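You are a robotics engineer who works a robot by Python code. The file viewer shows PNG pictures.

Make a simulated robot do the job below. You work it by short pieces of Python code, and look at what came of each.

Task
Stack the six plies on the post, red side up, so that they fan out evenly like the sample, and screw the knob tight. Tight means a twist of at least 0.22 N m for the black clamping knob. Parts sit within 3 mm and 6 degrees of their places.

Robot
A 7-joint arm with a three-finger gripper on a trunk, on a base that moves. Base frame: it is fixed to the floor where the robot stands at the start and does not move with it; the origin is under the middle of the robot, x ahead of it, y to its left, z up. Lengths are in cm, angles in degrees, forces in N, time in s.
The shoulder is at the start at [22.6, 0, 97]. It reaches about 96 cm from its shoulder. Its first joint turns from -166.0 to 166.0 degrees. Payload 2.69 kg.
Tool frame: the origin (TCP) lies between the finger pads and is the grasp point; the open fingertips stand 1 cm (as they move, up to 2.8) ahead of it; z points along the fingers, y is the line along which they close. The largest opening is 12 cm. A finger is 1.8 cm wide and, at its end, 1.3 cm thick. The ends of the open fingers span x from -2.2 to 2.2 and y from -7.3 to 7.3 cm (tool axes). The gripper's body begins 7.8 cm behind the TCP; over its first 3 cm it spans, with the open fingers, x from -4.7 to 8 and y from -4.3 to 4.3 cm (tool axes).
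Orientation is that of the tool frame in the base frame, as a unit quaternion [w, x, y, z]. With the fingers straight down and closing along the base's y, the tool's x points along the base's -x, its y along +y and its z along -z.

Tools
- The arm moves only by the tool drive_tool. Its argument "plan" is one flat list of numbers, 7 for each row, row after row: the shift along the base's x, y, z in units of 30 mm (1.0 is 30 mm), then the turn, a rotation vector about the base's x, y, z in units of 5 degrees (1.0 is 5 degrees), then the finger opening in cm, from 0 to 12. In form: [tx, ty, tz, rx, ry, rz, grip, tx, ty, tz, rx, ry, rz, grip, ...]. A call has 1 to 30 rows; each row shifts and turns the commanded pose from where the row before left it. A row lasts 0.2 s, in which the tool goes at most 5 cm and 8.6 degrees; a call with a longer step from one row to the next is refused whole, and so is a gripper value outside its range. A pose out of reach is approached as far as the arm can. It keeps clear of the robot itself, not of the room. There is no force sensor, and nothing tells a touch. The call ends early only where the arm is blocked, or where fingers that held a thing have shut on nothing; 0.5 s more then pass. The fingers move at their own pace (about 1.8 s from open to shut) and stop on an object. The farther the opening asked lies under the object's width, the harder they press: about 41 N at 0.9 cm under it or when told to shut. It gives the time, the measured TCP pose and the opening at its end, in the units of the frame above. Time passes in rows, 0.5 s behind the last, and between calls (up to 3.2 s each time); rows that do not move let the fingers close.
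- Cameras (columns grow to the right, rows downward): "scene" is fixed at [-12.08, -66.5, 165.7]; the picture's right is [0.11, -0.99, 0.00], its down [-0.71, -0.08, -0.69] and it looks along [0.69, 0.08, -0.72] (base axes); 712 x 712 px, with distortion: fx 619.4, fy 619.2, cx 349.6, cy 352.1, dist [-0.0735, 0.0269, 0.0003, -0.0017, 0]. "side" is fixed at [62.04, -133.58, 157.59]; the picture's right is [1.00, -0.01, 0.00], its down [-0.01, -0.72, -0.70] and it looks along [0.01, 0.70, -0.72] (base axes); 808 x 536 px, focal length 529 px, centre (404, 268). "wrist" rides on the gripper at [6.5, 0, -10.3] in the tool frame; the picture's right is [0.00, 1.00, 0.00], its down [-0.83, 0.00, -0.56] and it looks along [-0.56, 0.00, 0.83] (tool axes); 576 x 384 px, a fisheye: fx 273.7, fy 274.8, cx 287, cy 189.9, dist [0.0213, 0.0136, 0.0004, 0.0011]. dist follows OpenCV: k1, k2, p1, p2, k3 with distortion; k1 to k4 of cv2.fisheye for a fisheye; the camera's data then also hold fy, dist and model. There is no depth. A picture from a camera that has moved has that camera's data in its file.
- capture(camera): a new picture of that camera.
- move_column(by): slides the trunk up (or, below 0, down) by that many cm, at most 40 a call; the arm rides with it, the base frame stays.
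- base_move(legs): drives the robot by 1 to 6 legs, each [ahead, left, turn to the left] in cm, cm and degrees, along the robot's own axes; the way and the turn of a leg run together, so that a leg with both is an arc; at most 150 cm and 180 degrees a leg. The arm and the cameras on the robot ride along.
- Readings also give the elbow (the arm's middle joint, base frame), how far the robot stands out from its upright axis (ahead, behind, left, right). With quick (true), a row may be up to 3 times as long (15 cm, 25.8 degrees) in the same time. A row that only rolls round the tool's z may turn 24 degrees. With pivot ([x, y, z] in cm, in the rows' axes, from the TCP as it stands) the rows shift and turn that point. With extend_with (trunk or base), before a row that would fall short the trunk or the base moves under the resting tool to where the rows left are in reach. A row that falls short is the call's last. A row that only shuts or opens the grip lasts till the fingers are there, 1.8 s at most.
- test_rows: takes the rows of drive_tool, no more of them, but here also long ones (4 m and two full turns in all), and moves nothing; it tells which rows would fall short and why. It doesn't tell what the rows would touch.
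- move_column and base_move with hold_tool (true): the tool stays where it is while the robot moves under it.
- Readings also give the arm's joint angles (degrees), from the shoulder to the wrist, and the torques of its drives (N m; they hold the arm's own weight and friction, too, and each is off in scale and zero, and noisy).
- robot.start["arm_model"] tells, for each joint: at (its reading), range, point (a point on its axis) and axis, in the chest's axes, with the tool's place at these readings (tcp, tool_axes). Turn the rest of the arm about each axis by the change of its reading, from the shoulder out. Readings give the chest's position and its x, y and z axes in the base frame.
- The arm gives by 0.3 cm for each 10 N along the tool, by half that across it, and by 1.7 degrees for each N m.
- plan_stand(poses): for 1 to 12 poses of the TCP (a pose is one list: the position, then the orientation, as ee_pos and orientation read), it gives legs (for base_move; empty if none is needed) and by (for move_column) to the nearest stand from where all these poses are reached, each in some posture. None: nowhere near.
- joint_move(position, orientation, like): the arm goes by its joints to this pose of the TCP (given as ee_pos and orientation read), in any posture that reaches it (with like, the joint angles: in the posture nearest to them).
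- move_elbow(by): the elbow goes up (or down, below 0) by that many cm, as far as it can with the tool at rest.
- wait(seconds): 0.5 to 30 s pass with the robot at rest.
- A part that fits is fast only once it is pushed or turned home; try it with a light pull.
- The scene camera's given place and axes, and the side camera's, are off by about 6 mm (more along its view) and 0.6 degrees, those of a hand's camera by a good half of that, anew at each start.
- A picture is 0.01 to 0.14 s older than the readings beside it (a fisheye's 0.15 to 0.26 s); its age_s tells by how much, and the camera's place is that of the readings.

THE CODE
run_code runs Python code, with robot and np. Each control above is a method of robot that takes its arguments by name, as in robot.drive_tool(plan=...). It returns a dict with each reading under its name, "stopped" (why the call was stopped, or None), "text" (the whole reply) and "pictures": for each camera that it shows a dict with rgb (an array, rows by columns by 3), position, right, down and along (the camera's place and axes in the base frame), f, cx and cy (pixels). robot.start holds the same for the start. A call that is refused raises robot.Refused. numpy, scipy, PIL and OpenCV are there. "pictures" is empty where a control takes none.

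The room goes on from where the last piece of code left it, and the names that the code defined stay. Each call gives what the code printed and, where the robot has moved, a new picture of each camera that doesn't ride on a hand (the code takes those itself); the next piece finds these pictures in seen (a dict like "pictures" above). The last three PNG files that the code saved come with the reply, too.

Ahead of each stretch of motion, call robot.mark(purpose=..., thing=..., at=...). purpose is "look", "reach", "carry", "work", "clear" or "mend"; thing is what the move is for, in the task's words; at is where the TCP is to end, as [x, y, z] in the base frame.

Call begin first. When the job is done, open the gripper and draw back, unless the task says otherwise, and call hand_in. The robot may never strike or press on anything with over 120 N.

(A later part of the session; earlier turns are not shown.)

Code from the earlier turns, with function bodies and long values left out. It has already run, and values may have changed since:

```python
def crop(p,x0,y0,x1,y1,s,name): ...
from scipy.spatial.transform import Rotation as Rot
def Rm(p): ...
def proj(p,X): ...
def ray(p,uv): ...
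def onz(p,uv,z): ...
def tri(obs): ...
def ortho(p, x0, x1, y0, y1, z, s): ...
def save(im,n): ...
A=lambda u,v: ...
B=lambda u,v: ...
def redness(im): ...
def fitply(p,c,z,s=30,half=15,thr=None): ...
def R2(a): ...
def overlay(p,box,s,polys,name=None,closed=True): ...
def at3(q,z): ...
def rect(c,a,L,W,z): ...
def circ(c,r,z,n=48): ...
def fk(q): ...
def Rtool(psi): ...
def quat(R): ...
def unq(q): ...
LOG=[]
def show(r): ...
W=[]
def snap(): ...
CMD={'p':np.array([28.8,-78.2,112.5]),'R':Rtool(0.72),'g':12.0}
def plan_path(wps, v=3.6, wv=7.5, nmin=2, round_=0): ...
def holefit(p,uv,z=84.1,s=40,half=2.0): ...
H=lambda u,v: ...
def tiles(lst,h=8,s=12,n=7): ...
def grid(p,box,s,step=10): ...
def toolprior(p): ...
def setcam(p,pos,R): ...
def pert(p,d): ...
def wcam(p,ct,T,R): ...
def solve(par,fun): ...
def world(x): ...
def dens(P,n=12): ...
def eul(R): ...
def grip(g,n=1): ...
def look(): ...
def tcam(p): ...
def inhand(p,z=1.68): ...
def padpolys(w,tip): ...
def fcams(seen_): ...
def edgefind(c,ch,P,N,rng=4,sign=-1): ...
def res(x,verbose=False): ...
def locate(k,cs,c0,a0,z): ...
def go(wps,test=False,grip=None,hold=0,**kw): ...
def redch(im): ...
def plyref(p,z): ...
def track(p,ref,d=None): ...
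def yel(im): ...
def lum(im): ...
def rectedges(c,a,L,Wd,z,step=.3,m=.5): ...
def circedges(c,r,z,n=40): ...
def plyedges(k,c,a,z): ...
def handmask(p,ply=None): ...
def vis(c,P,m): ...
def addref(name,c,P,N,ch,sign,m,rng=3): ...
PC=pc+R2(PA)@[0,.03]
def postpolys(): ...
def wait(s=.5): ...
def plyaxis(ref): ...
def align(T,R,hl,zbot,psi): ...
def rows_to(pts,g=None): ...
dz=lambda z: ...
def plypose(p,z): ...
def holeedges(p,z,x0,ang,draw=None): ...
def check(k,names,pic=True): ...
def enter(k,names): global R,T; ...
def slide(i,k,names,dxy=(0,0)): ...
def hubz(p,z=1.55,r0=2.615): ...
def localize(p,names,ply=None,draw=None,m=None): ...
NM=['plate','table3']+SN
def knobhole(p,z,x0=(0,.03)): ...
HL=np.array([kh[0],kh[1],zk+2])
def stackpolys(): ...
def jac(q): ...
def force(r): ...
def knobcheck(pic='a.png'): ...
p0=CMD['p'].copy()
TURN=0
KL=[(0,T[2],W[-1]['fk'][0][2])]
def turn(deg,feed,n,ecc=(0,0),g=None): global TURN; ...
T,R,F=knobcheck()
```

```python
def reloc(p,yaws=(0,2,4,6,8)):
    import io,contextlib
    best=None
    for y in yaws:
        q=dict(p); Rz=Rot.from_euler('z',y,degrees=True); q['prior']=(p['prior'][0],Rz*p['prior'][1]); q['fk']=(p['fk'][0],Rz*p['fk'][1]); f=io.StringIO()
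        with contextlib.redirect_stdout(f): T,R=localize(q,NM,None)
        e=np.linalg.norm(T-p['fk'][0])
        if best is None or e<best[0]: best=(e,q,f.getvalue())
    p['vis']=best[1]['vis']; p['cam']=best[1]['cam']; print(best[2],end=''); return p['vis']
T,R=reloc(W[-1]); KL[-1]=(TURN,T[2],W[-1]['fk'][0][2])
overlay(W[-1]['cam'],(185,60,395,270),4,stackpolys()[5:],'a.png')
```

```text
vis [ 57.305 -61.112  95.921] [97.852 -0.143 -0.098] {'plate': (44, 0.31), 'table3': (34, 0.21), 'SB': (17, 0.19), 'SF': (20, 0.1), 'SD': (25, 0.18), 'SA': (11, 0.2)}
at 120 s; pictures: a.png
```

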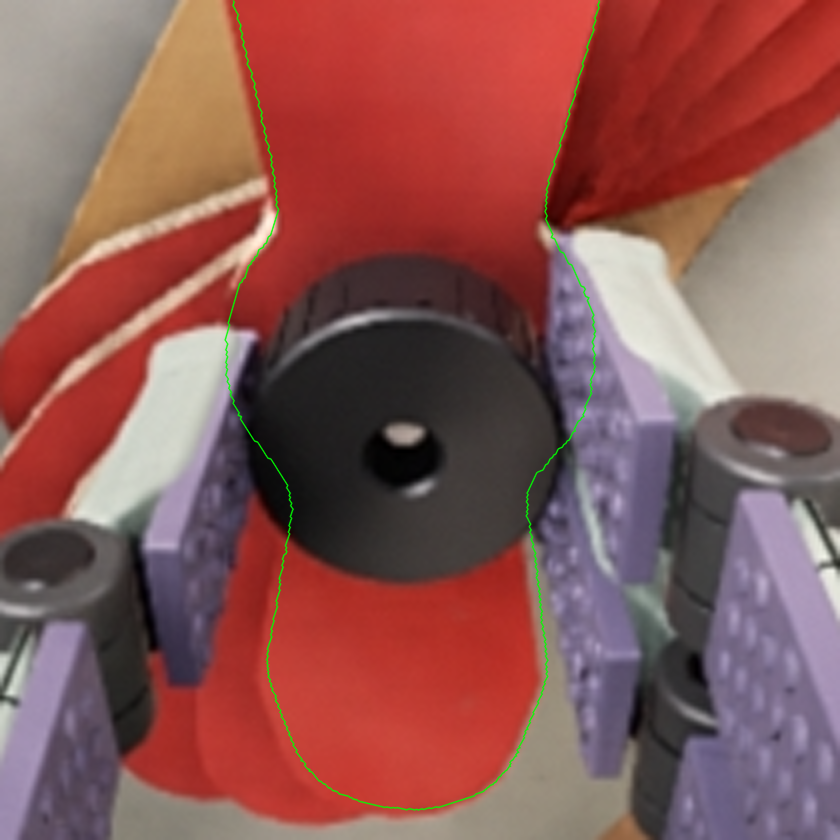

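```python
def turn(deg,feed,n,ecc=(0,0),g=None,dxy=(0,0)):
    global TURN
    e=np.array([*ecc,0.]); c0=CMD['p']+CMD['R'].apply(e); R0=CMD['R']; pts=[]
    for i in range(1,n+1):
        Rn=Rot.from_euler('z',-deg*i/n,degrees=True)*R0; pts.append((c0+np.array([*dxy,-feed])*i/n-Rn.apply(e),Rn))
    r=rows_to(pts,g); TURN+=deg; return r
def knobcheck(pic='a.png',yaws=(0,1.5,3,4.5,6)):
    c=look(); T,R=reloc(W[-1],yaws); h=T+R.apply(HL); print('  knob bottom',h,h[:2]-PC); F=force(LOG[-1])
    if pic: overlay(W[-1]['cam'],(185,60,395,270),4,stackpolys()[5:],pic)
    KL.append((TURN,round(float(T[2]),2),round(float(W[-1]['fk'][0][2]),2)))
    return T,R,F
r=turn(160,.06,19,(-.09,.03),dxy=(.03,0))
T,R,F=knobcheck(); print(KL); print(r['text'])
```

```text
t 123.8 stop None pos [57.32, -60.98, 95.96] psi,ry,rx [-64.93   0.    -0.  ] w 3.75 
  q [-36.0, 104.1, 61.1, 119.3, 62.5, 107.0, 154.6] tau [1.76, 12.46, -7.39, -3.22, -0.16, -0.49, -0.01] 
  elbow [54.51, -27.01, 107.69] base [2.21, -45.43, 0.7] chest [14.94, -45.33, 97.03]
  cmd [ 57.225 -61.186  95.62 ] [-65.   0.  -0.] 19 rows
W 54 cam in tool [  6.409  -0.248 -10.21 ] [ 0.001  1.    -0.   ] [-0.553  0.001  0.833]
  est [ 57.226 -61.06   95.907] [-64.893   0.03    0.069] fk [ 57.226 -61.037  95.839] [-65.034   0.005   0.168]
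  vis [ 57.156 -61.073  95.884] [-61.933   0.023   0.042] {'plate': (45, 0.1), 'table3': (29, 0.1), 'SB': (17, 0.1), 'SF': (20, 0.1), 'SD': (23, 0.1), 'SA': (16, 0.0)}
  knob bottom [ 57.233 -61.148  92.474] [-0.001  0.031]
  force on hand [1.2 2.5 6.3] twist 0.02
[(0, np.float64(96.03479001831316), np.float64(96.01717005510595)), (160, np.float64(95.92069126692243), np.float64(95.89297448373839)), (320, 95.88, 95.84)]
clock: 123.8
ee_pos: [57.32, -60.98, 95.96]
orientation: [0.0, 0.537, 0.844, 0.0]
gripper_width: 3.75
joint angles: [-36.0, 104.1, 61.1, 119.3, 62.5, 107.0, 154.6]
joint torques: [1.76, 12.46, -7.39, -3.22, -0.16, -0.49, -0.01]
elbow: [54.51, -27.01, 107.69]
joints allow a turn about the tool's z of: [20.0, -330.0]
trunk travel left (down, up): [-54.7, 6.6]
robot x, y, heading: [2.21, -45.43, 0.7]
stands out: [61.3, 30.6, 30.6, 30.6]
chest position: [14.94, -45.33, 97.03]
chest axes: [[0.9999, 0.0115, 0.0002], [-0.0115, 0.9999, -0.0003], [-0.0002, 0.0003, 1.0]]
at 124 s; pictures: scene, side, a.png
```

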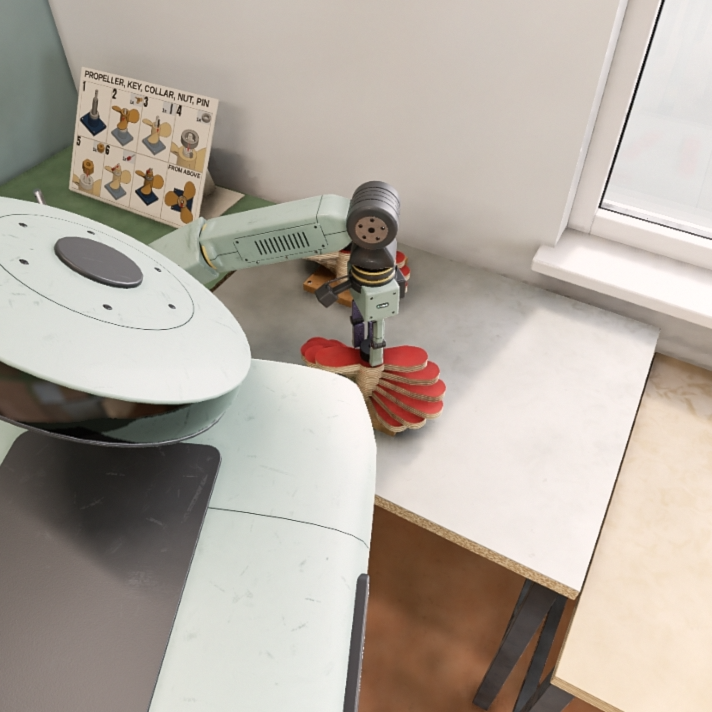

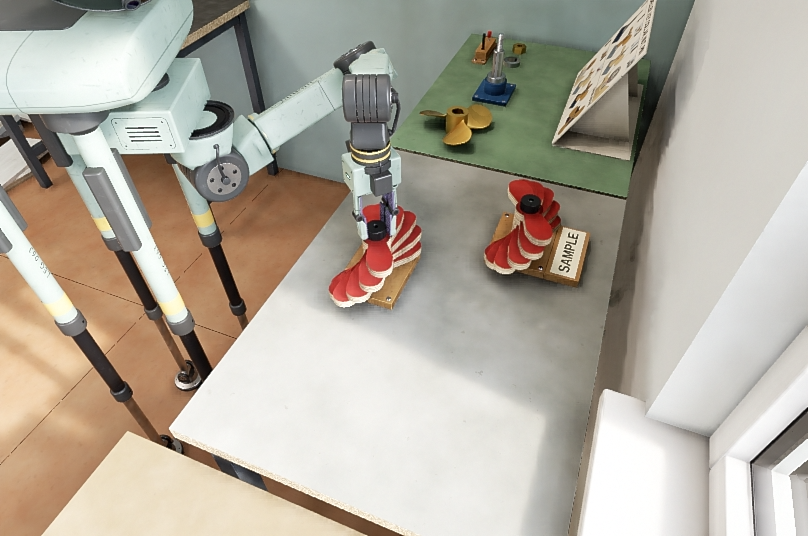

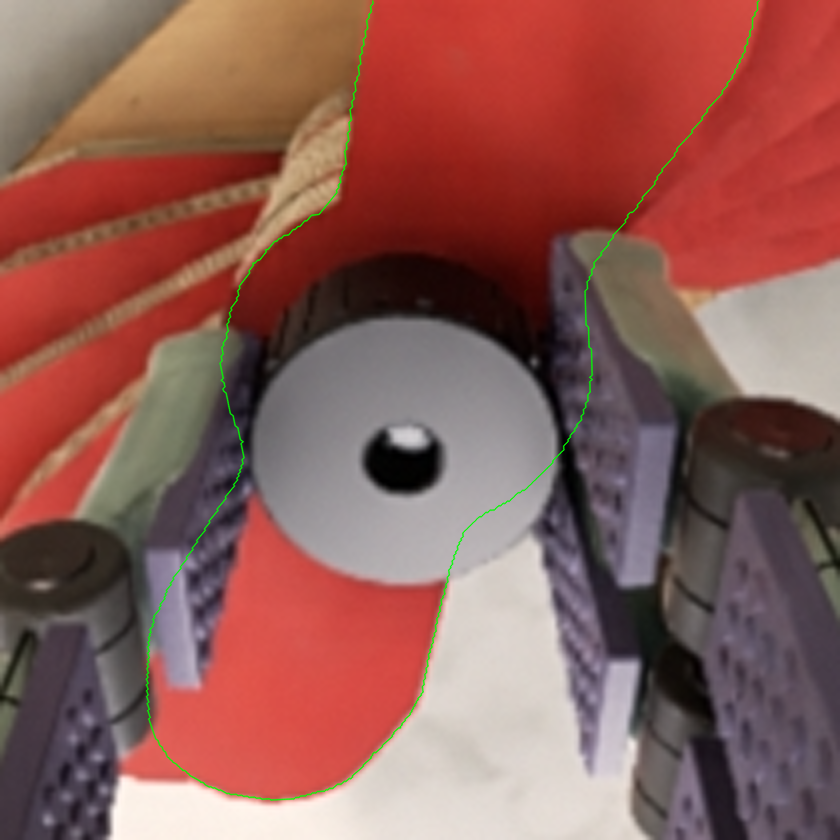

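```python
CEN=np.array([57.30,-61.26])
def rollrows(deg,g,step=23.5):
    n=int(np.ceil(abs(deg)/step+1)); w=np.ones(n); w[0]=w[-1]=.5; a=w/w.sum()*deg
    return [[0,0,0,0,0,float(x/5),g] for x in a]
def rewind(deg,z):
    d=(np.r_[CEN,z]-CMD['p'])/3
    rows=[[0,0,d[2],0,0,0,CMD['g']],[0,0,0,0,0,0,5.2],[d[0],d[1],0,0,0,1,5.2]]+rollrows(deg-5,5.2)
    r=robot.drive_tool(plan=[float(x) for x in np.ravel(rows)]); CMD.update(p=np.r_[CEN,z],R=Rot.from_euler('z',deg,degrees=True)*CMD['R'],g=5.2); show(r); return r
r=rewind(322,95.8)
T,R,F=knobcheck(yaws=(0,-1.5,-3,-4.5,-6)); knobhole(W[-1],T[2]-94.47)
```

```text
t 127.9 stop None pos [57.37, -61.08, 95.93] psi,ry,rx [-103.07   -0.02    0.16] w 5.25 
  q [-42.3, 116.8, 67.1, 119.1, 55.8, 95.0, -160.1] tau [-0.21, 12.39, -8.43, -4.88, -0.01, 0.0, -0.03] 
  elbow [50.14, -26.04, 114.26] base [2.22, -45.43, 0.7] chest [14.98, -45.35, 96.99]
W 55 cam in tool [  6.313  -0.128 -10.212] [ 0.004  1.    -0.002] [-0.555  0.004  0.832]
  est [ 57.309 -61.162  95.886] [-102.966   -0.078    0.142] fk [ 57.328 -61.148  95.909] [-103.042   -0.176    0.19 ]
  vis [ 57.361 -61.062  95.946] [-108.527   -0.148    0.082] {'plate': (35, 0.61), 'table3': (40, 0.43), 'SB': (8, 0.2), 'SF': (13, 0.18), 'SD': (16, 0.09), 'SA': (4, 0.22)}
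  knob bottom [ 57.367 -61.168  92.536] [0.133 0.012]
  force on hand [-0.2  0.   1.7] twist 0.01
  knob hole [ 0.03  -0.003  0.41 ] [285.272 170.95 ] 40
at 128 s; pictures: scene, side, a.png
```

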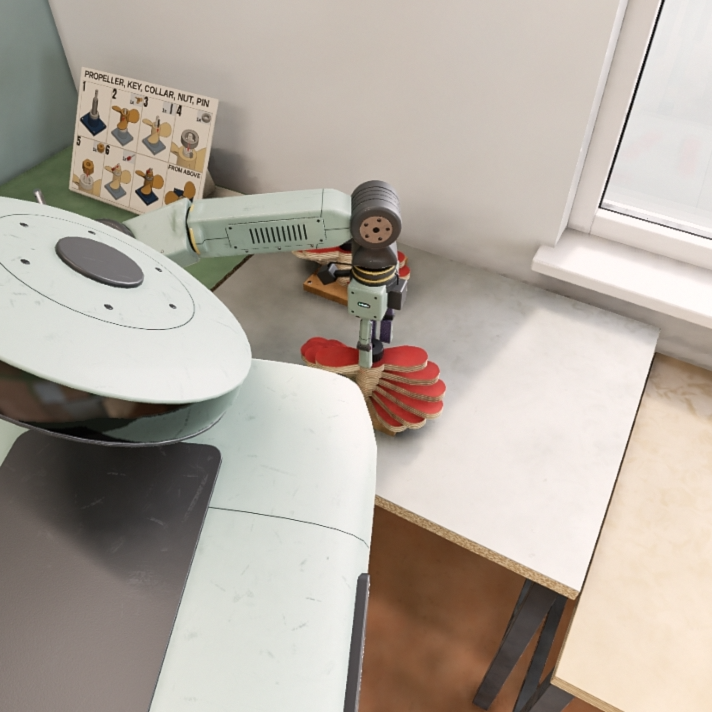

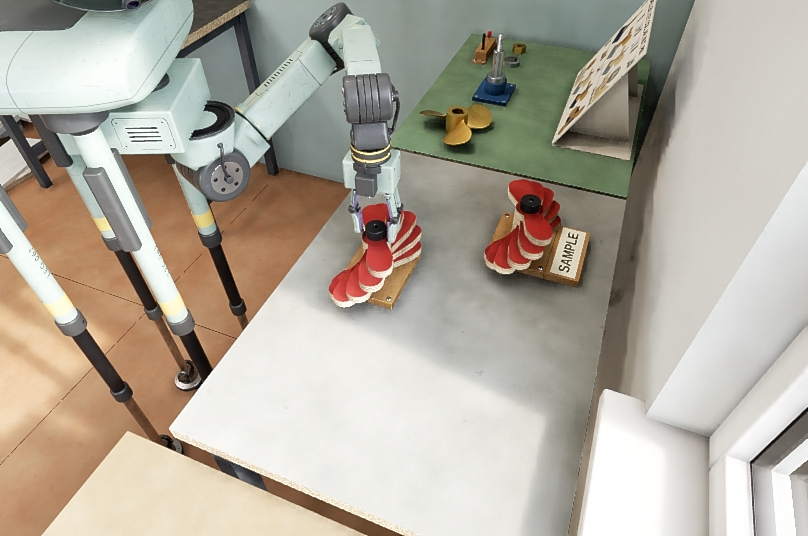

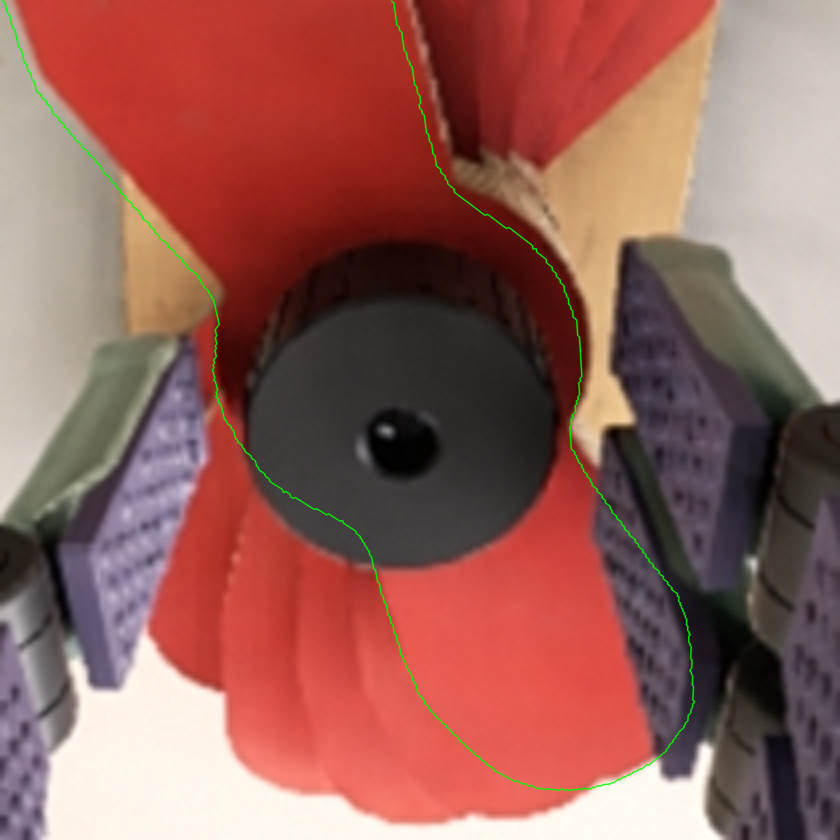

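```python
def roll(deg,feed=0,step=20):
    global TURN
    g=CMD['g']; rows=[[0,0,-feed/3,0,0,-1,g]]+rollrows(-(deg-5.2),g,step)+[[0,0,0,0,0,-.04,g]]
    r=robot.drive_tool(plan=[float(x) for x in np.ravel(rows)]); CMD.update(p=CMD['p']-dz(feed),R=Rot.from_euler('z',-deg,degrees=True)*CMD['R']); TURN+=deg; show(r); print('  cmd',CMD['p'],eul(CMD['R'])); return r
grip(3.2); T,R,F=knobcheck(None,(0,)); I2=len(W)-1
r=roll(200,.12); T,R,F=knobcheck(); print(KL)
```

```text
t 129.0 stop None pos [57.23, -61.12, 95.88] psi,ry,rx [-103.07    0.05    0.25] w 3.75 
  q [-42.3, 116.8, 67.1, 119.1, 55.6, 95.0, -160.1] tau [-0.53, 12.29, -8.63, -5.88, 1.03, -0.09, -0.07] 
  elbow [50.14, -26.04, 114.26] base [2.21, -45.43, 0.7] chest [14.94, -45.35, 97.01]
W 56 cam in tool [  6.404  -0.121 -10.294] [ 0.003  1.    -0.001] [-0.556  0.003  0.831]
  est [ 57.173 -61.164  95.882] [-102.983    0.035    0.201] fk [ 57.246 -61.158  95.908] [-103.059    0.021    0.166]
  vis [ 57.242 -61.214  95.959] [-102.927    0.037    0.116] {'plate': (33, 0.5), 'table3': (41, 0.2), 'SB': (12, 0.1), 'SF': (16, 0.09), 'SD': (18, 0.1), 'SA': (7, 0.1)}
  knob bottom [ 57.248 -61.317  92.549] [ 0.014 -0.138]
  force on hand [-4.3  0.1  1. ] twist -0.04
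t 131.9 stop None pos [57.19, -61.06, 95.75] psi,ry,rx [56.62 -0.05 -0.1 ] w 3.75 
  q [-38.4, 108.6, 63.4, 119.2, 60.2, 102.3, 35.5] tau [-0.17, 12.25, -8.27, -3.9, 0.23, 0.05, -0.05] 
  elbow [53.02, -26.53, 109.78] base [2.21, -45.43, 0.7] chest [14.95, -45.34, 96.98]
  cmd [ 57.3  -61.26  95.68] [57.  0. -0.]
W 57 cam in tool [  6.433   0.024 -10.504] [ 0.005  1.    -0.   ] [-0.555  0.003  0.832]
  est [ 57.184 -61.015  95.853] [56.75  -0.048 -0.09 ] fk [ 57.269 -61.169  95.86 ] [56.617 -0.013 -0.107]
  vis [ 57.124 -61.274  95.907] [57.495 -0.055 -0.181] {'plate': (31, 0.51), 'table3': (18, 0.3), 'SF': (20, 0.1), 'SD': (25, 0.07), 'SA': (16, 0.07)}
  knob bottom [ 57.157 -61.178  92.497] [-0.077  0.001]
  force on hand [-0.6 -0.1  3.4] twist -0.02
[(0, np.float64(96.03479001831316), np.float64(96.01717005510595)), (160, np.float64(95.92069126692243), np.float64(95.89297448373839)), (320, 95.88, 95.84), (320, 95.95, 95.91), (320, 95.96, 95.91), (520, 95.91, 95.86)]
at 132 s; pictures: scene, side, a.png
```

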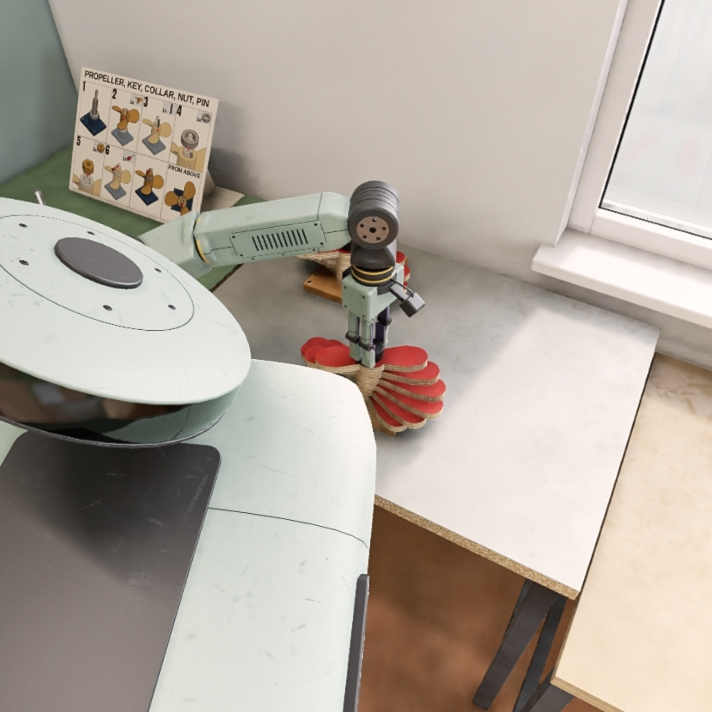

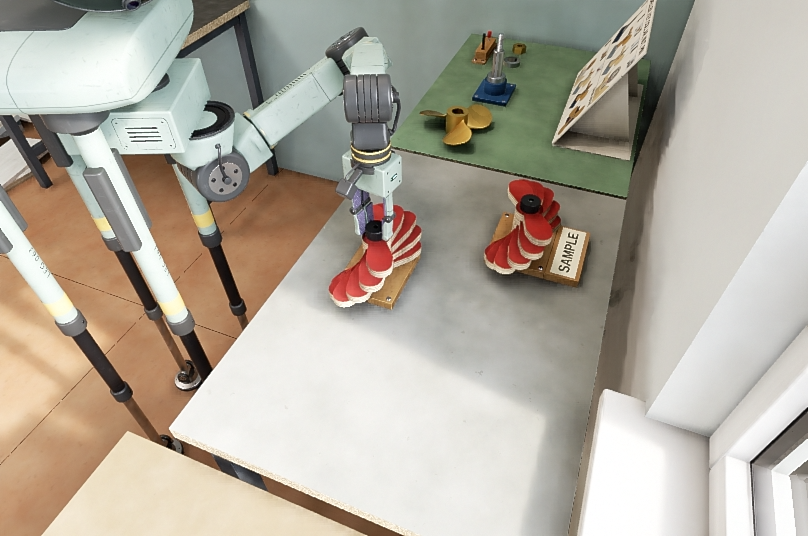

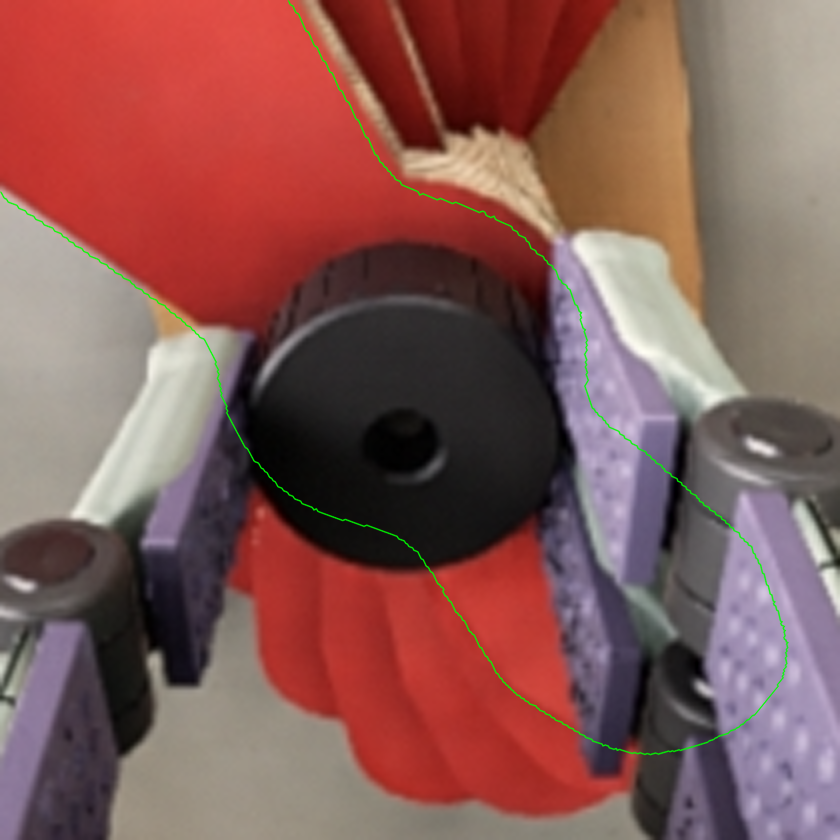

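```python
HL=np.array([.03,.02,3.48])
r=roll(122,.04); T,R,F=knobcheck(); print(KL)
def stud(i): return overlay(tcam(W[i]),(270,156,302,190),12,[])
save(np.hstack([stud(i) for i in (53,54,len(W)-1)]),'b.png')
```

```text
t 133.9 stop None pos [57.17, -61.09, 95.71] psi,ry,rx [-65.35   0.19   0.12] w 3.75 
  q [-36.8, 105.7, 62.2, 119.2, 61.7, 105.1, 155.8] tau [0.56, 12.88, -7.88, -3.55, 0.13, 0.27, -0.01] 
  elbow [53.79, -26.82, 108.07] base [2.22, -45.43, 0.7] chest [14.95, -45.35, 97.08]
  cmd [ 57.3  -61.26  95.64] [-65.   0.  -0.]
W 58 cam in tool [  6.443  -0.008 -10.308] [ 0.005  1.    -0.001] [-0.557  0.003  0.83 ]
  est [ 57.202 -61.119  95.721] [-65.197   0.148   0.074] fk [ 57.27  -61.173  95.722] [-65.284   0.162   0.032]
  vis [ 57.242 -61.185  95.829] [-61.794   0.109  -0.025] {'plate': (44, 0.1), 'table3': (29, 0.21), 'SB': (17, 0.09), 'SF': (20, 0.09), 'SD': (24, 0.11), 'SA': (16, 0.09)}
  knob bottom [ 57.239 -61.15   92.349] [0.005 0.029]
  force on hand [ 0.  -0.7  4. ] twist 0.02
[(0, np.float64(96.03479001831316), np.float64(96.01717005510595)), (160, np.float64(95.92069126692243), np.float64(95.89297448373839)), (320, 95.88, 95.84), (320, 95.95, 95.91), (320, 95.96, 95.91), (520, 95.91, 95.86), (642, 95.83, 95.72)]
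at 134 s; pictures: scene, side, a.png, b.png
```

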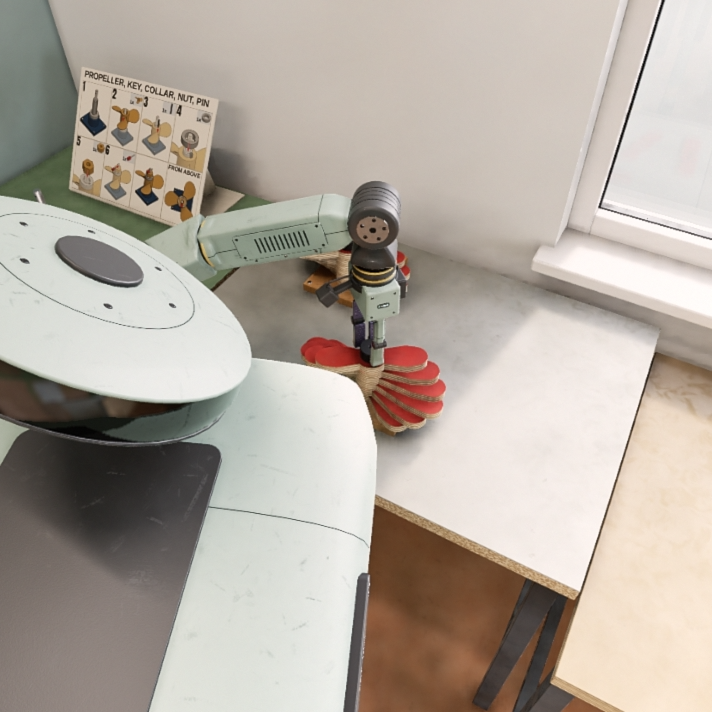

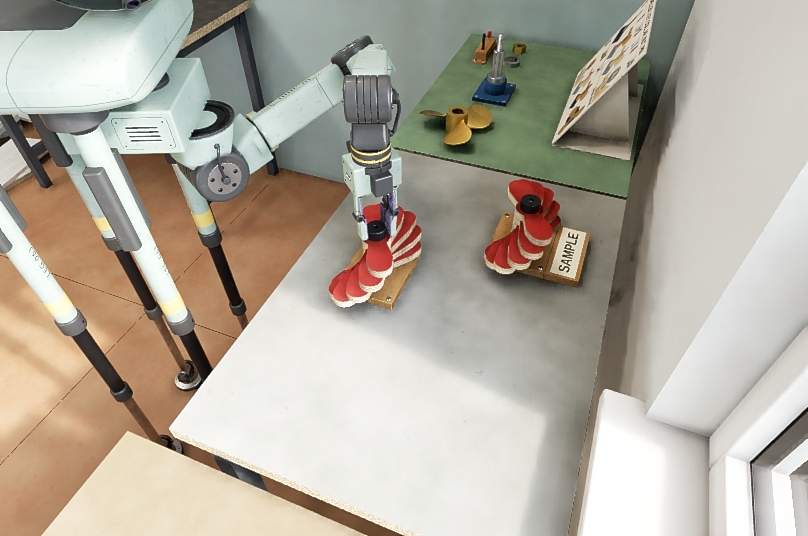

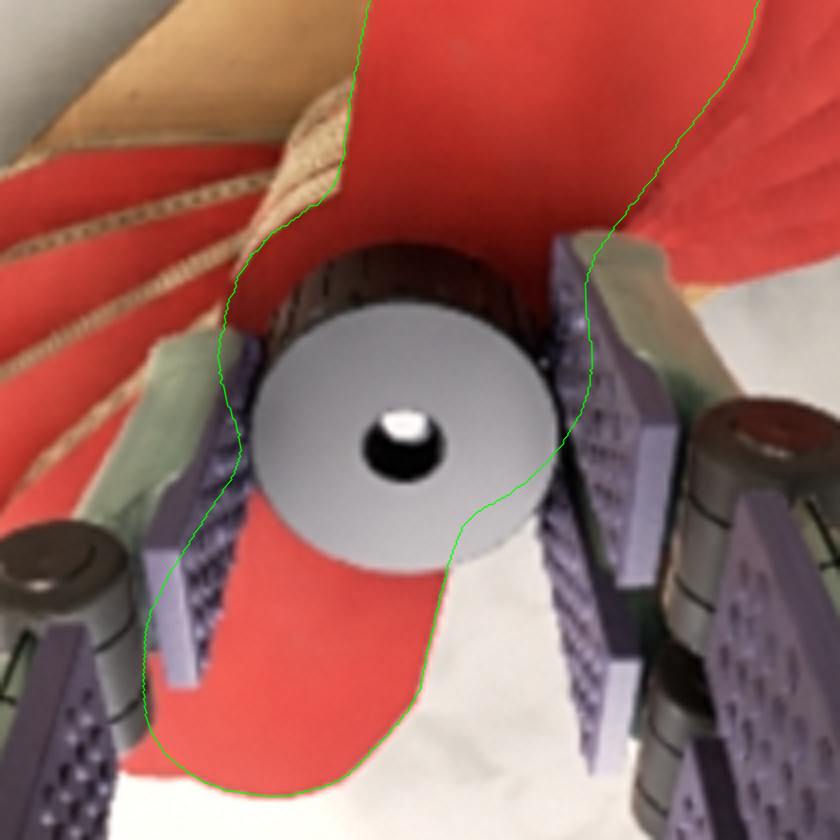

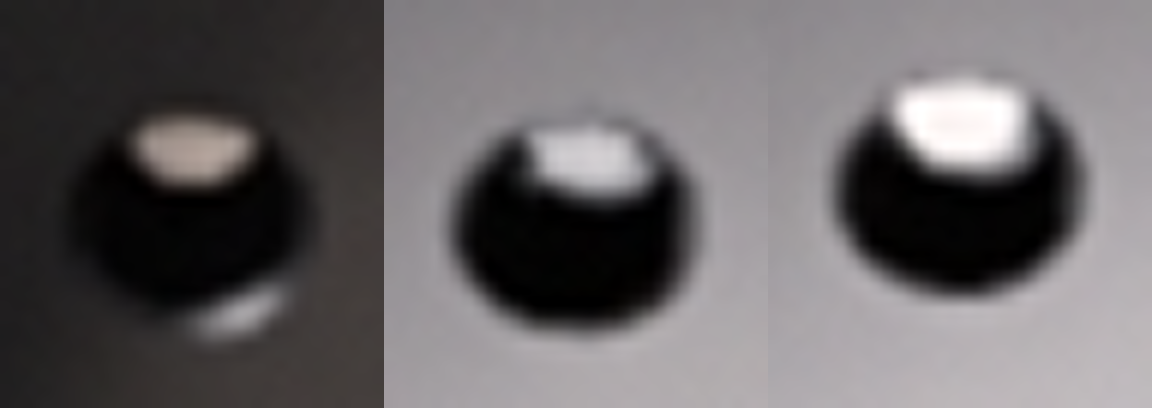

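```python
rewind(322,95.62); grip(3.2); T,R,F=knobcheck(None,(0,)); I3=len(W)-1
for i in (52,I2,I3):
    p=W[i]; k=knobhole(p,1.45); uv=proj(tcam(p),[*k[:2],1.45]); zs=np.arange(93.5,95.2,.005); e=[np.linalg.norm(proj(p['cam'],[*PC,z])-uv) for z in zs]; print(i,'knob top',zs[np.argmin(e)])
r=roll(190,.1); T,R,F=knobcheck(); print(KL[-2:])
```

```text
t 138.3 stop None pos [57.39, -61.18, 95.74] psi,ry,rx [-103.07    0.07    0.09] w 5.17 
  q [-42.1, 116.2, 67.2, 119.2, 56.1, 95.1, -160.3] tau [-0.36, 12.41, -8.49, -5.01, 0.17, 0.0, -0.05] 
  elbow [50.35, -26.06, 114.15] base [2.22, -45.43, 0.7] chest [14.95, -45.35, 97.02]
t 139.0 stop None pos [57.34, -61.16, 95.73] psi,ry,rx [-103.07    0.23    0.11] w 3.74 
  q [-42.1, 116.2, 67.2, 119.3, 56.0, 95.1, -160.3] tau [0.2, 11.81, -8.72, -6.04, 0.61, -0.09, -0.04] 
  elbow [50.35, -26.06, 114.15] base [2.21, -45.43, 0.7] chest [14.94, -45.35, 97.02]
W 59 cam in tool [  6.445  -0.184 -10.153] [ 0.003  1.    -0.001] [-0.557  0.003  0.831]
  est [ 57.257 -61.179  95.663] [-102.988    0.214    0.05 ] fk [ 57.25  -61.177  95.651] [-103.146    0.136    0.083]
  vis [ 57.255 -61.198  95.724] [-102.967    0.173    0.001] {'plate': (33, 0.8), 'table3': (41, 0.19), 'SB': (11, 0.1), 'SF': (15, 0.1), 'SD': (18, 0.1), 'SA': (5, 0.1)}
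  knob bottom [ 57.271 -61.173  92.244] [0.037 0.006]
  force on hand [-2.8  0.5  0.6] twist -0.0
  knob hole [-0.169  0.031  0.441] [285.989 174.813] 40
52 knob top 94.67499999999893
  knob hole [-0.015  0.036  0.43 ] [286.086 172.049] 40
56 knob top 94.58499999999901
  knob hole [-0.114  0.036  0.428] [286.091 173.824] 39
59 knob top 94.4899999999991
t 141.8 stop None pos [57.32, -61.1, 95.51] psi,ry,rx [66.59 -0.13 -0.19] w 3.74 
  q [-37.5, 106.7, 62.7, 119.5, 61.4, 103.9, 24.5] tau [1.57, 13.15, -9.14, -4.58, 0.11, -0.58, -0.02] 
  elbow [53.36, -26.52, 108.9] base [2.22, -45.43, 0.7] chest [14.75, -45.27, 96.88]
  cmd [ 57.3  -61.26  95.52] [67.  0. -0.]
W 60 cam in tool [  6.482   0.034 -10.446] [ 0.005  1.    -0.001] [-0.557  0.003  0.831]
  est [ 57.294 -61.07   95.588] [66.728 -0.13  -0.142] fk [ 57.257 -61.148  95.645] [66.525 -0.123 -0.036]
  vis [ 57.203 -61.208  95.685] [70.636 -0.144 -0.172] {'plate': (30, 0.52), 'table3': (26, 0.14), 'SB': (17, 0.1), 'SF': (20, 0.09), 'SD': (25, 0.09), 'SA': (16, 0.09)}
  knob bottom [ 57.183 -61.24   92.205] [-0.052 -0.061]
  force on hand [-0.2  2.9  0.7] twist 0.02
[(642, 95.72, 95.65), (832, 95.68, 95.64)]
at 142 s; pictures: scene, side, a.png
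```

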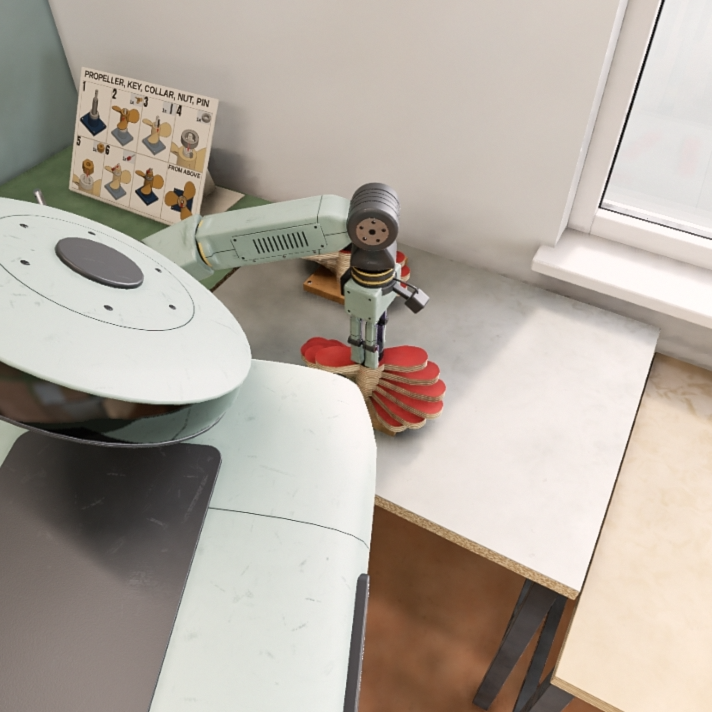

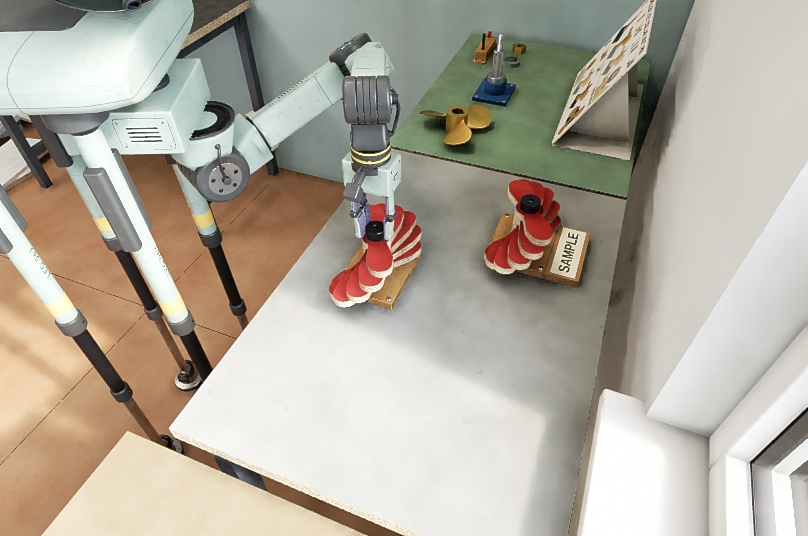

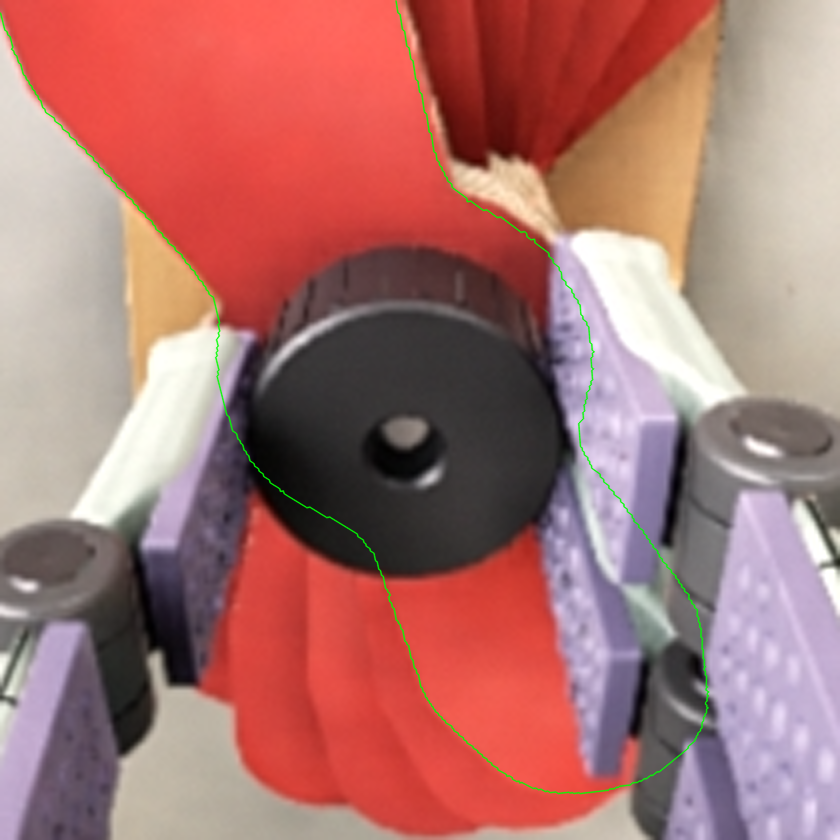

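```python
r=roll(132,.04,16); T,R,F=knobcheck(); print(KL[-2:])
save(np.hstack([stud(i) for i in (54,58,len(W)-1)]),'b.png')
```

```text
t 144.1 stop None pos [57.29, -61.11, 95.46] psi,ry,rx [-65.09   0.16  -0.03] w 3.74 
  q [-36.6, 105.2, 62.1, 119.3, 62.0, 105.4, 155.4] tau [0.57, 13.18, -9.18, -4.1, 0.36, 0.11, 0.04] 
  elbow [54.0, -26.79, 108.02] base [2.22, -45.44, 0.7] chest [14.74, -45.29, 96.92]
  cmd [ 57.3  -61.26  95.48] [-65.   0.  -0.]
W 61 cam in tool [  6.395  -0.039 -10.366] [0.003 1.    0.002] [-0.554  0.     0.833]
  est [ 57.292 -61.158  95.488] [-64.993   0.229  -0.015] fk [ 57.271 -61.181  95.609] [-65.118   0.191   0.002]
  vis [ 57.226 -61.169  95.593] [-63.741   0.204  -0.087] {'plate': (43, 0.1), 'table3': (30, 0.1), 'SB': (17, 0.1), 'SF': (20, 0.1), 'SD': (25, 0.1), 'SA': (16, 0.1)}
  knob bottom [ 57.218 -61.139  92.113] [-0.016  0.041]
  force on hand [-0.9 -0.   0.5] twist 0.08
[(832, 95.68, 95.64), (964, 95.59, 95.61)]
at 144 s; pictures: scene, side, a.png, b.png
```

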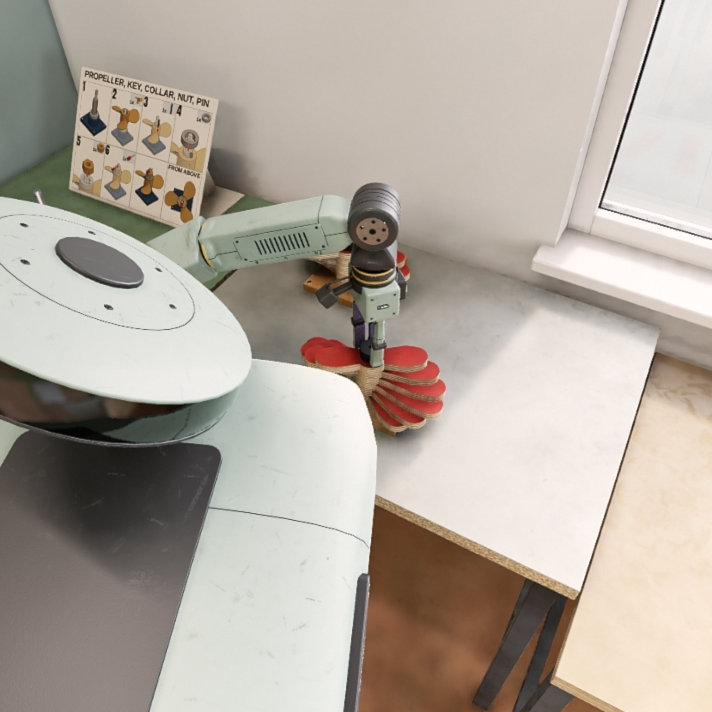

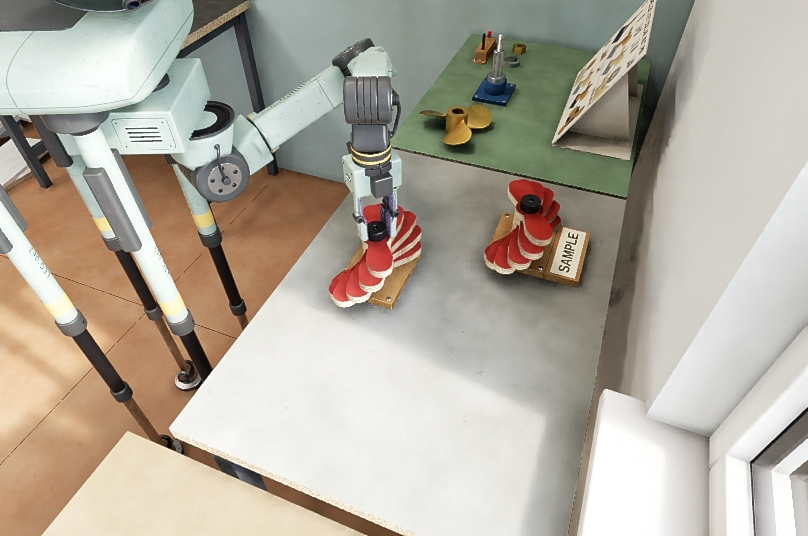

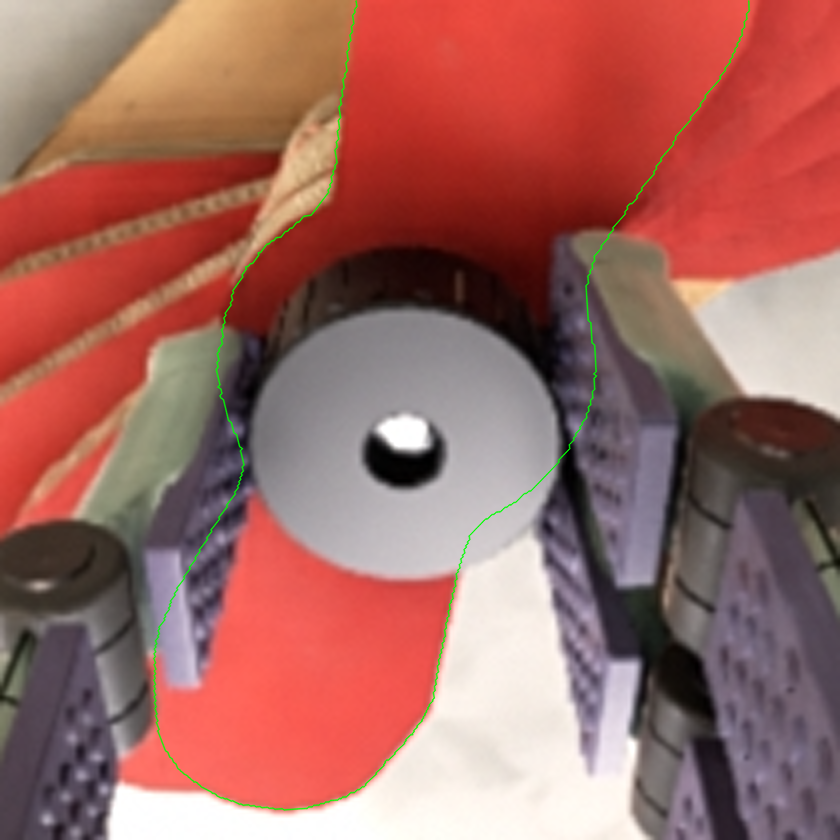

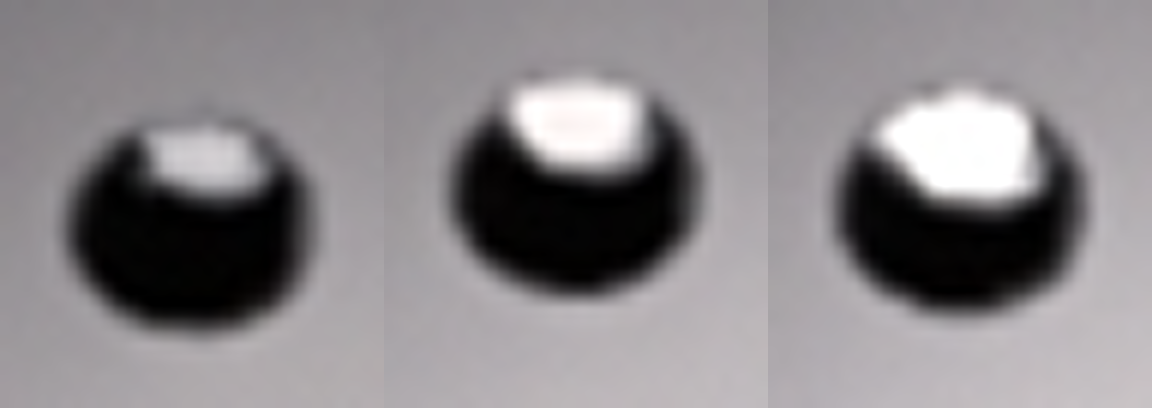

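```python
rewind(322,95.45); grip(3.2); T,R,F=knobcheck(None,(0,)); I4=len(W)-1
used=0
for i in range(7):
    r=turn(42,.03 if i<3 else .015,5); used+=42; _,tw=force(r)
    if tw>.11 or r['stopped']: break
T,R,F=knobcheck(); print(used,KL[-2:])
```

```text
t 148.6 stop None pos [57.31, -61.1, 95.47] psi,ry,rx [-103.07   -0.16   -0.02] w 5.16 
  q [-41.8, 115.3, 67.0, 119.6, 57.0, 95.6, -160.9] tau [0.44, 11.74, -8.52, -4.84, 0.17, 0.0, 0.0] 
  elbow [50.76, -25.92, 113.87] base [2.22, -45.43, 0.7] chest [14.77, -45.25, 97.11]
t 149.6 stop None pos [57.26, -61.08, 95.46] psi,ry,rx [-103.24    0.23    0.11] w 3.79 
  q [-41.7, 115.2, 67.1, 119.4, 56.6, 95.7, -160.8] tau [-0.56, 12.44, -8.82, -5.72, 0.94, -0.08, -0.05] 
  elbow [50.45, -26.02, 113.57] base [2.21, -45.43, 0.7] chest [14.77, -45.25, 97.11]
W 62 cam in tool [  6.416  -0.104 -10.344] [0.005 1.    0.   ] [-0.557  0.003  0.831]
  est [ 57.214 -61.123  95.488] [-103.089    0.245    0.053] fk [ 57.276 -61.167  95.441] [-103.119    0.282    0.06 ]
  vis [ 57.243 -61.171  95.574] [-103.099    0.267   -0.012] {'plate': (32, 0.62), 'table3': (41, 0.1), 'SB': (11, 0.09), 'SF': (15, 0.09), 'SD': (17, 0.1), 'SA': (4, 0.1)}
  knob bottom [ 57.253 -61.147  92.094] [0.019 0.032]
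  force on hand [-3.9  0.1  0.7] twist -0.02
t 151.0 stop None pos [57.26, -61.07, 95.44] psi,ry,rx [-145.34    0.18    0.18] w 3.79 
  q [-37.8, 107.6, 63.5, 119.4, 60.9, 103.1, -123.2] tau [1.33, 12.51, -8.87, -4.2, 0.15, -0.59, 0.0] 
  elbow [53.23, -26.59, 109.44] base [2.22, -45.43, 0.7] chest [14.78, -45.23, 97.07]
  cmd [ 57.3  -61.26  95.42] [-145.    0.   -0.] 5 rows
  force on hand [-0.3  2.8  2.3] twist 0.04
t 152.3 stop None pos [57.27, -61.06, 95.43] psi,ry,rx [172.55  -0.25   0.33] w 3.79 
  q [-36.9, 105.9, 62.6, 119.5, 61.8, 104.8, -82.1] tau [1.19, 12.7, -8.67, -3.92, 0.37, -0.53, 0.0] 
  elbow [53.75, -26.71, 108.4] base [2.22, -45.43, 0.7] chest [14.75, -45.22, 96.9]
  cmd [ 57.3  -61.26  95.39] [173.   0.  -0.] 5 rows
  force on hand [-1.   2.6  3. ] twist 0.04
t 153.6 stop None pos [57.24, -61.07, 95.52] psi,ry,rx [130.61  -0.15   0.06] w 3.79 
  q [-38.1, 107.9, 63.6, 119.7, 61.0, 102.5, -39.0] tau [1.68, 12.41, -8.65, -4.21, 0.28, -0.94, -0.01] 
  elbow [53.21, -26.42, 109.52] base [2.22, -45.43, 0.7] chest [14.96, -45.33, 97.06]
  cmd [ 57.3  -61.26  95.36] [131.   0.  -0.] 5 rows
  force on hand [-0.9  4.3  3.4] twist 0.02
t 154.9 stop None pos [57.25, -61.08, 95.51] psi,ry,rx [88.7  -0.16 -0.  ] w 3.79 
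  q [-37.4, 106.7, 63.0, 119.7, 61.7, 103.8, 2.2] tau [1.91, 12.38, -8.05, -4.08, 0.02, -0.79, 0.02] 
  elbow [53.45, -26.33, 108.69] base [2.22, -45.43, 0.7] chest [14.95, -45.33, 97.03]
  cmd [ 57.3   -61.26   95.345] [89.  0. -0.] 5 rows
  force on hand [0.1 3.7 4.5] twist 0.06
t 156.2 stop None pos [57.25, -61.1, 95.49] psi,ry,rx [46.52 -0.06  0.15] w 3.79 
  q [-36.9, 105.6, 62.6, 119.7, 62.2, 104.7, 43.9] tau [1.31, 12.57, -8.21, -3.89, 0.31, -0.5, 0.0] 
  elbow [53.86, -26.86, 108.33] base [2.22, -45.43, 0.7] chest [14.69, -45.19, 96.92]
  cmd [ 57.3  -61.26  95.33] [47.  0. -0.] 5 rows
  force on hand [-0.8  2.5  4.1] twist 0.04
t 157.5 stop None pos [57.23, -61.11, 95.47] psi,ry,rx [ 4.59 -0.11  0.  ] w 3.79 
  q [-38.1, 107.6, 63.6, 119.8, 61.1, 102.6, 87.0] tau [1.05, 12.11, -8.12, -3.6, 0.0, -0.07, 0.0] 
  elbow [53.29, -26.51, 109.6] base [2.22, -45.44, 0.7] chest [14.7, -45.2, 96.91]
  cmd [ 57.3   -61.26   95.315] [ 5.  0. -0.] 5 rows
  force on hand [0.5 0.8 4.2] twist 0.04
t 158.9 stop None pos [57.21, -61.32, 95.46] psi,ry,rx [-37.56   0.04  -0.11] w 3.79 
  q [-37.6, 106.7, 63.0, 119.7, 61.4, 103.5, 128.5] tau [0.79, 13.19, -9.12, -4.39, 0.11, -0.04, -0.01] 
  elbow [53.17, -26.61, 109.01] base [2.22, -45.44, 0.7] chest [14.72, -45.3, 96.99]
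  cmd [ 57.3  -61.26  95.3 ] [-37.   0.  -0.] 5 rows
  force on hand [-0.1  0.6  0.4] twist 0.02
W 63 cam in tool [  6.578   0.178 -10.165] [ 0.006  1.    -0.002] [-0.558  0.005  0.83 ]
  est [ 57.262 -61.214  95.402] [-37.397  -0.063  -0.122] fk [ 57.22  -61.194  95.426] [-37.459   0.007  -0.114]
  vis [ 57.266 -61.169  95.387] [-33.466  -0.036  -0.194] {'plate': (53, 0.2)}
  knob bottom [ 57.254 -61.148  91.907] [0.02  0.032]
  force on hand [-0.1  0.6  0.4] twist 0.02
294 [(964, 95.57, 95.44), (1258, 95.39, 95.43)]
at 159 s; pictures: scene, side, a.png
```

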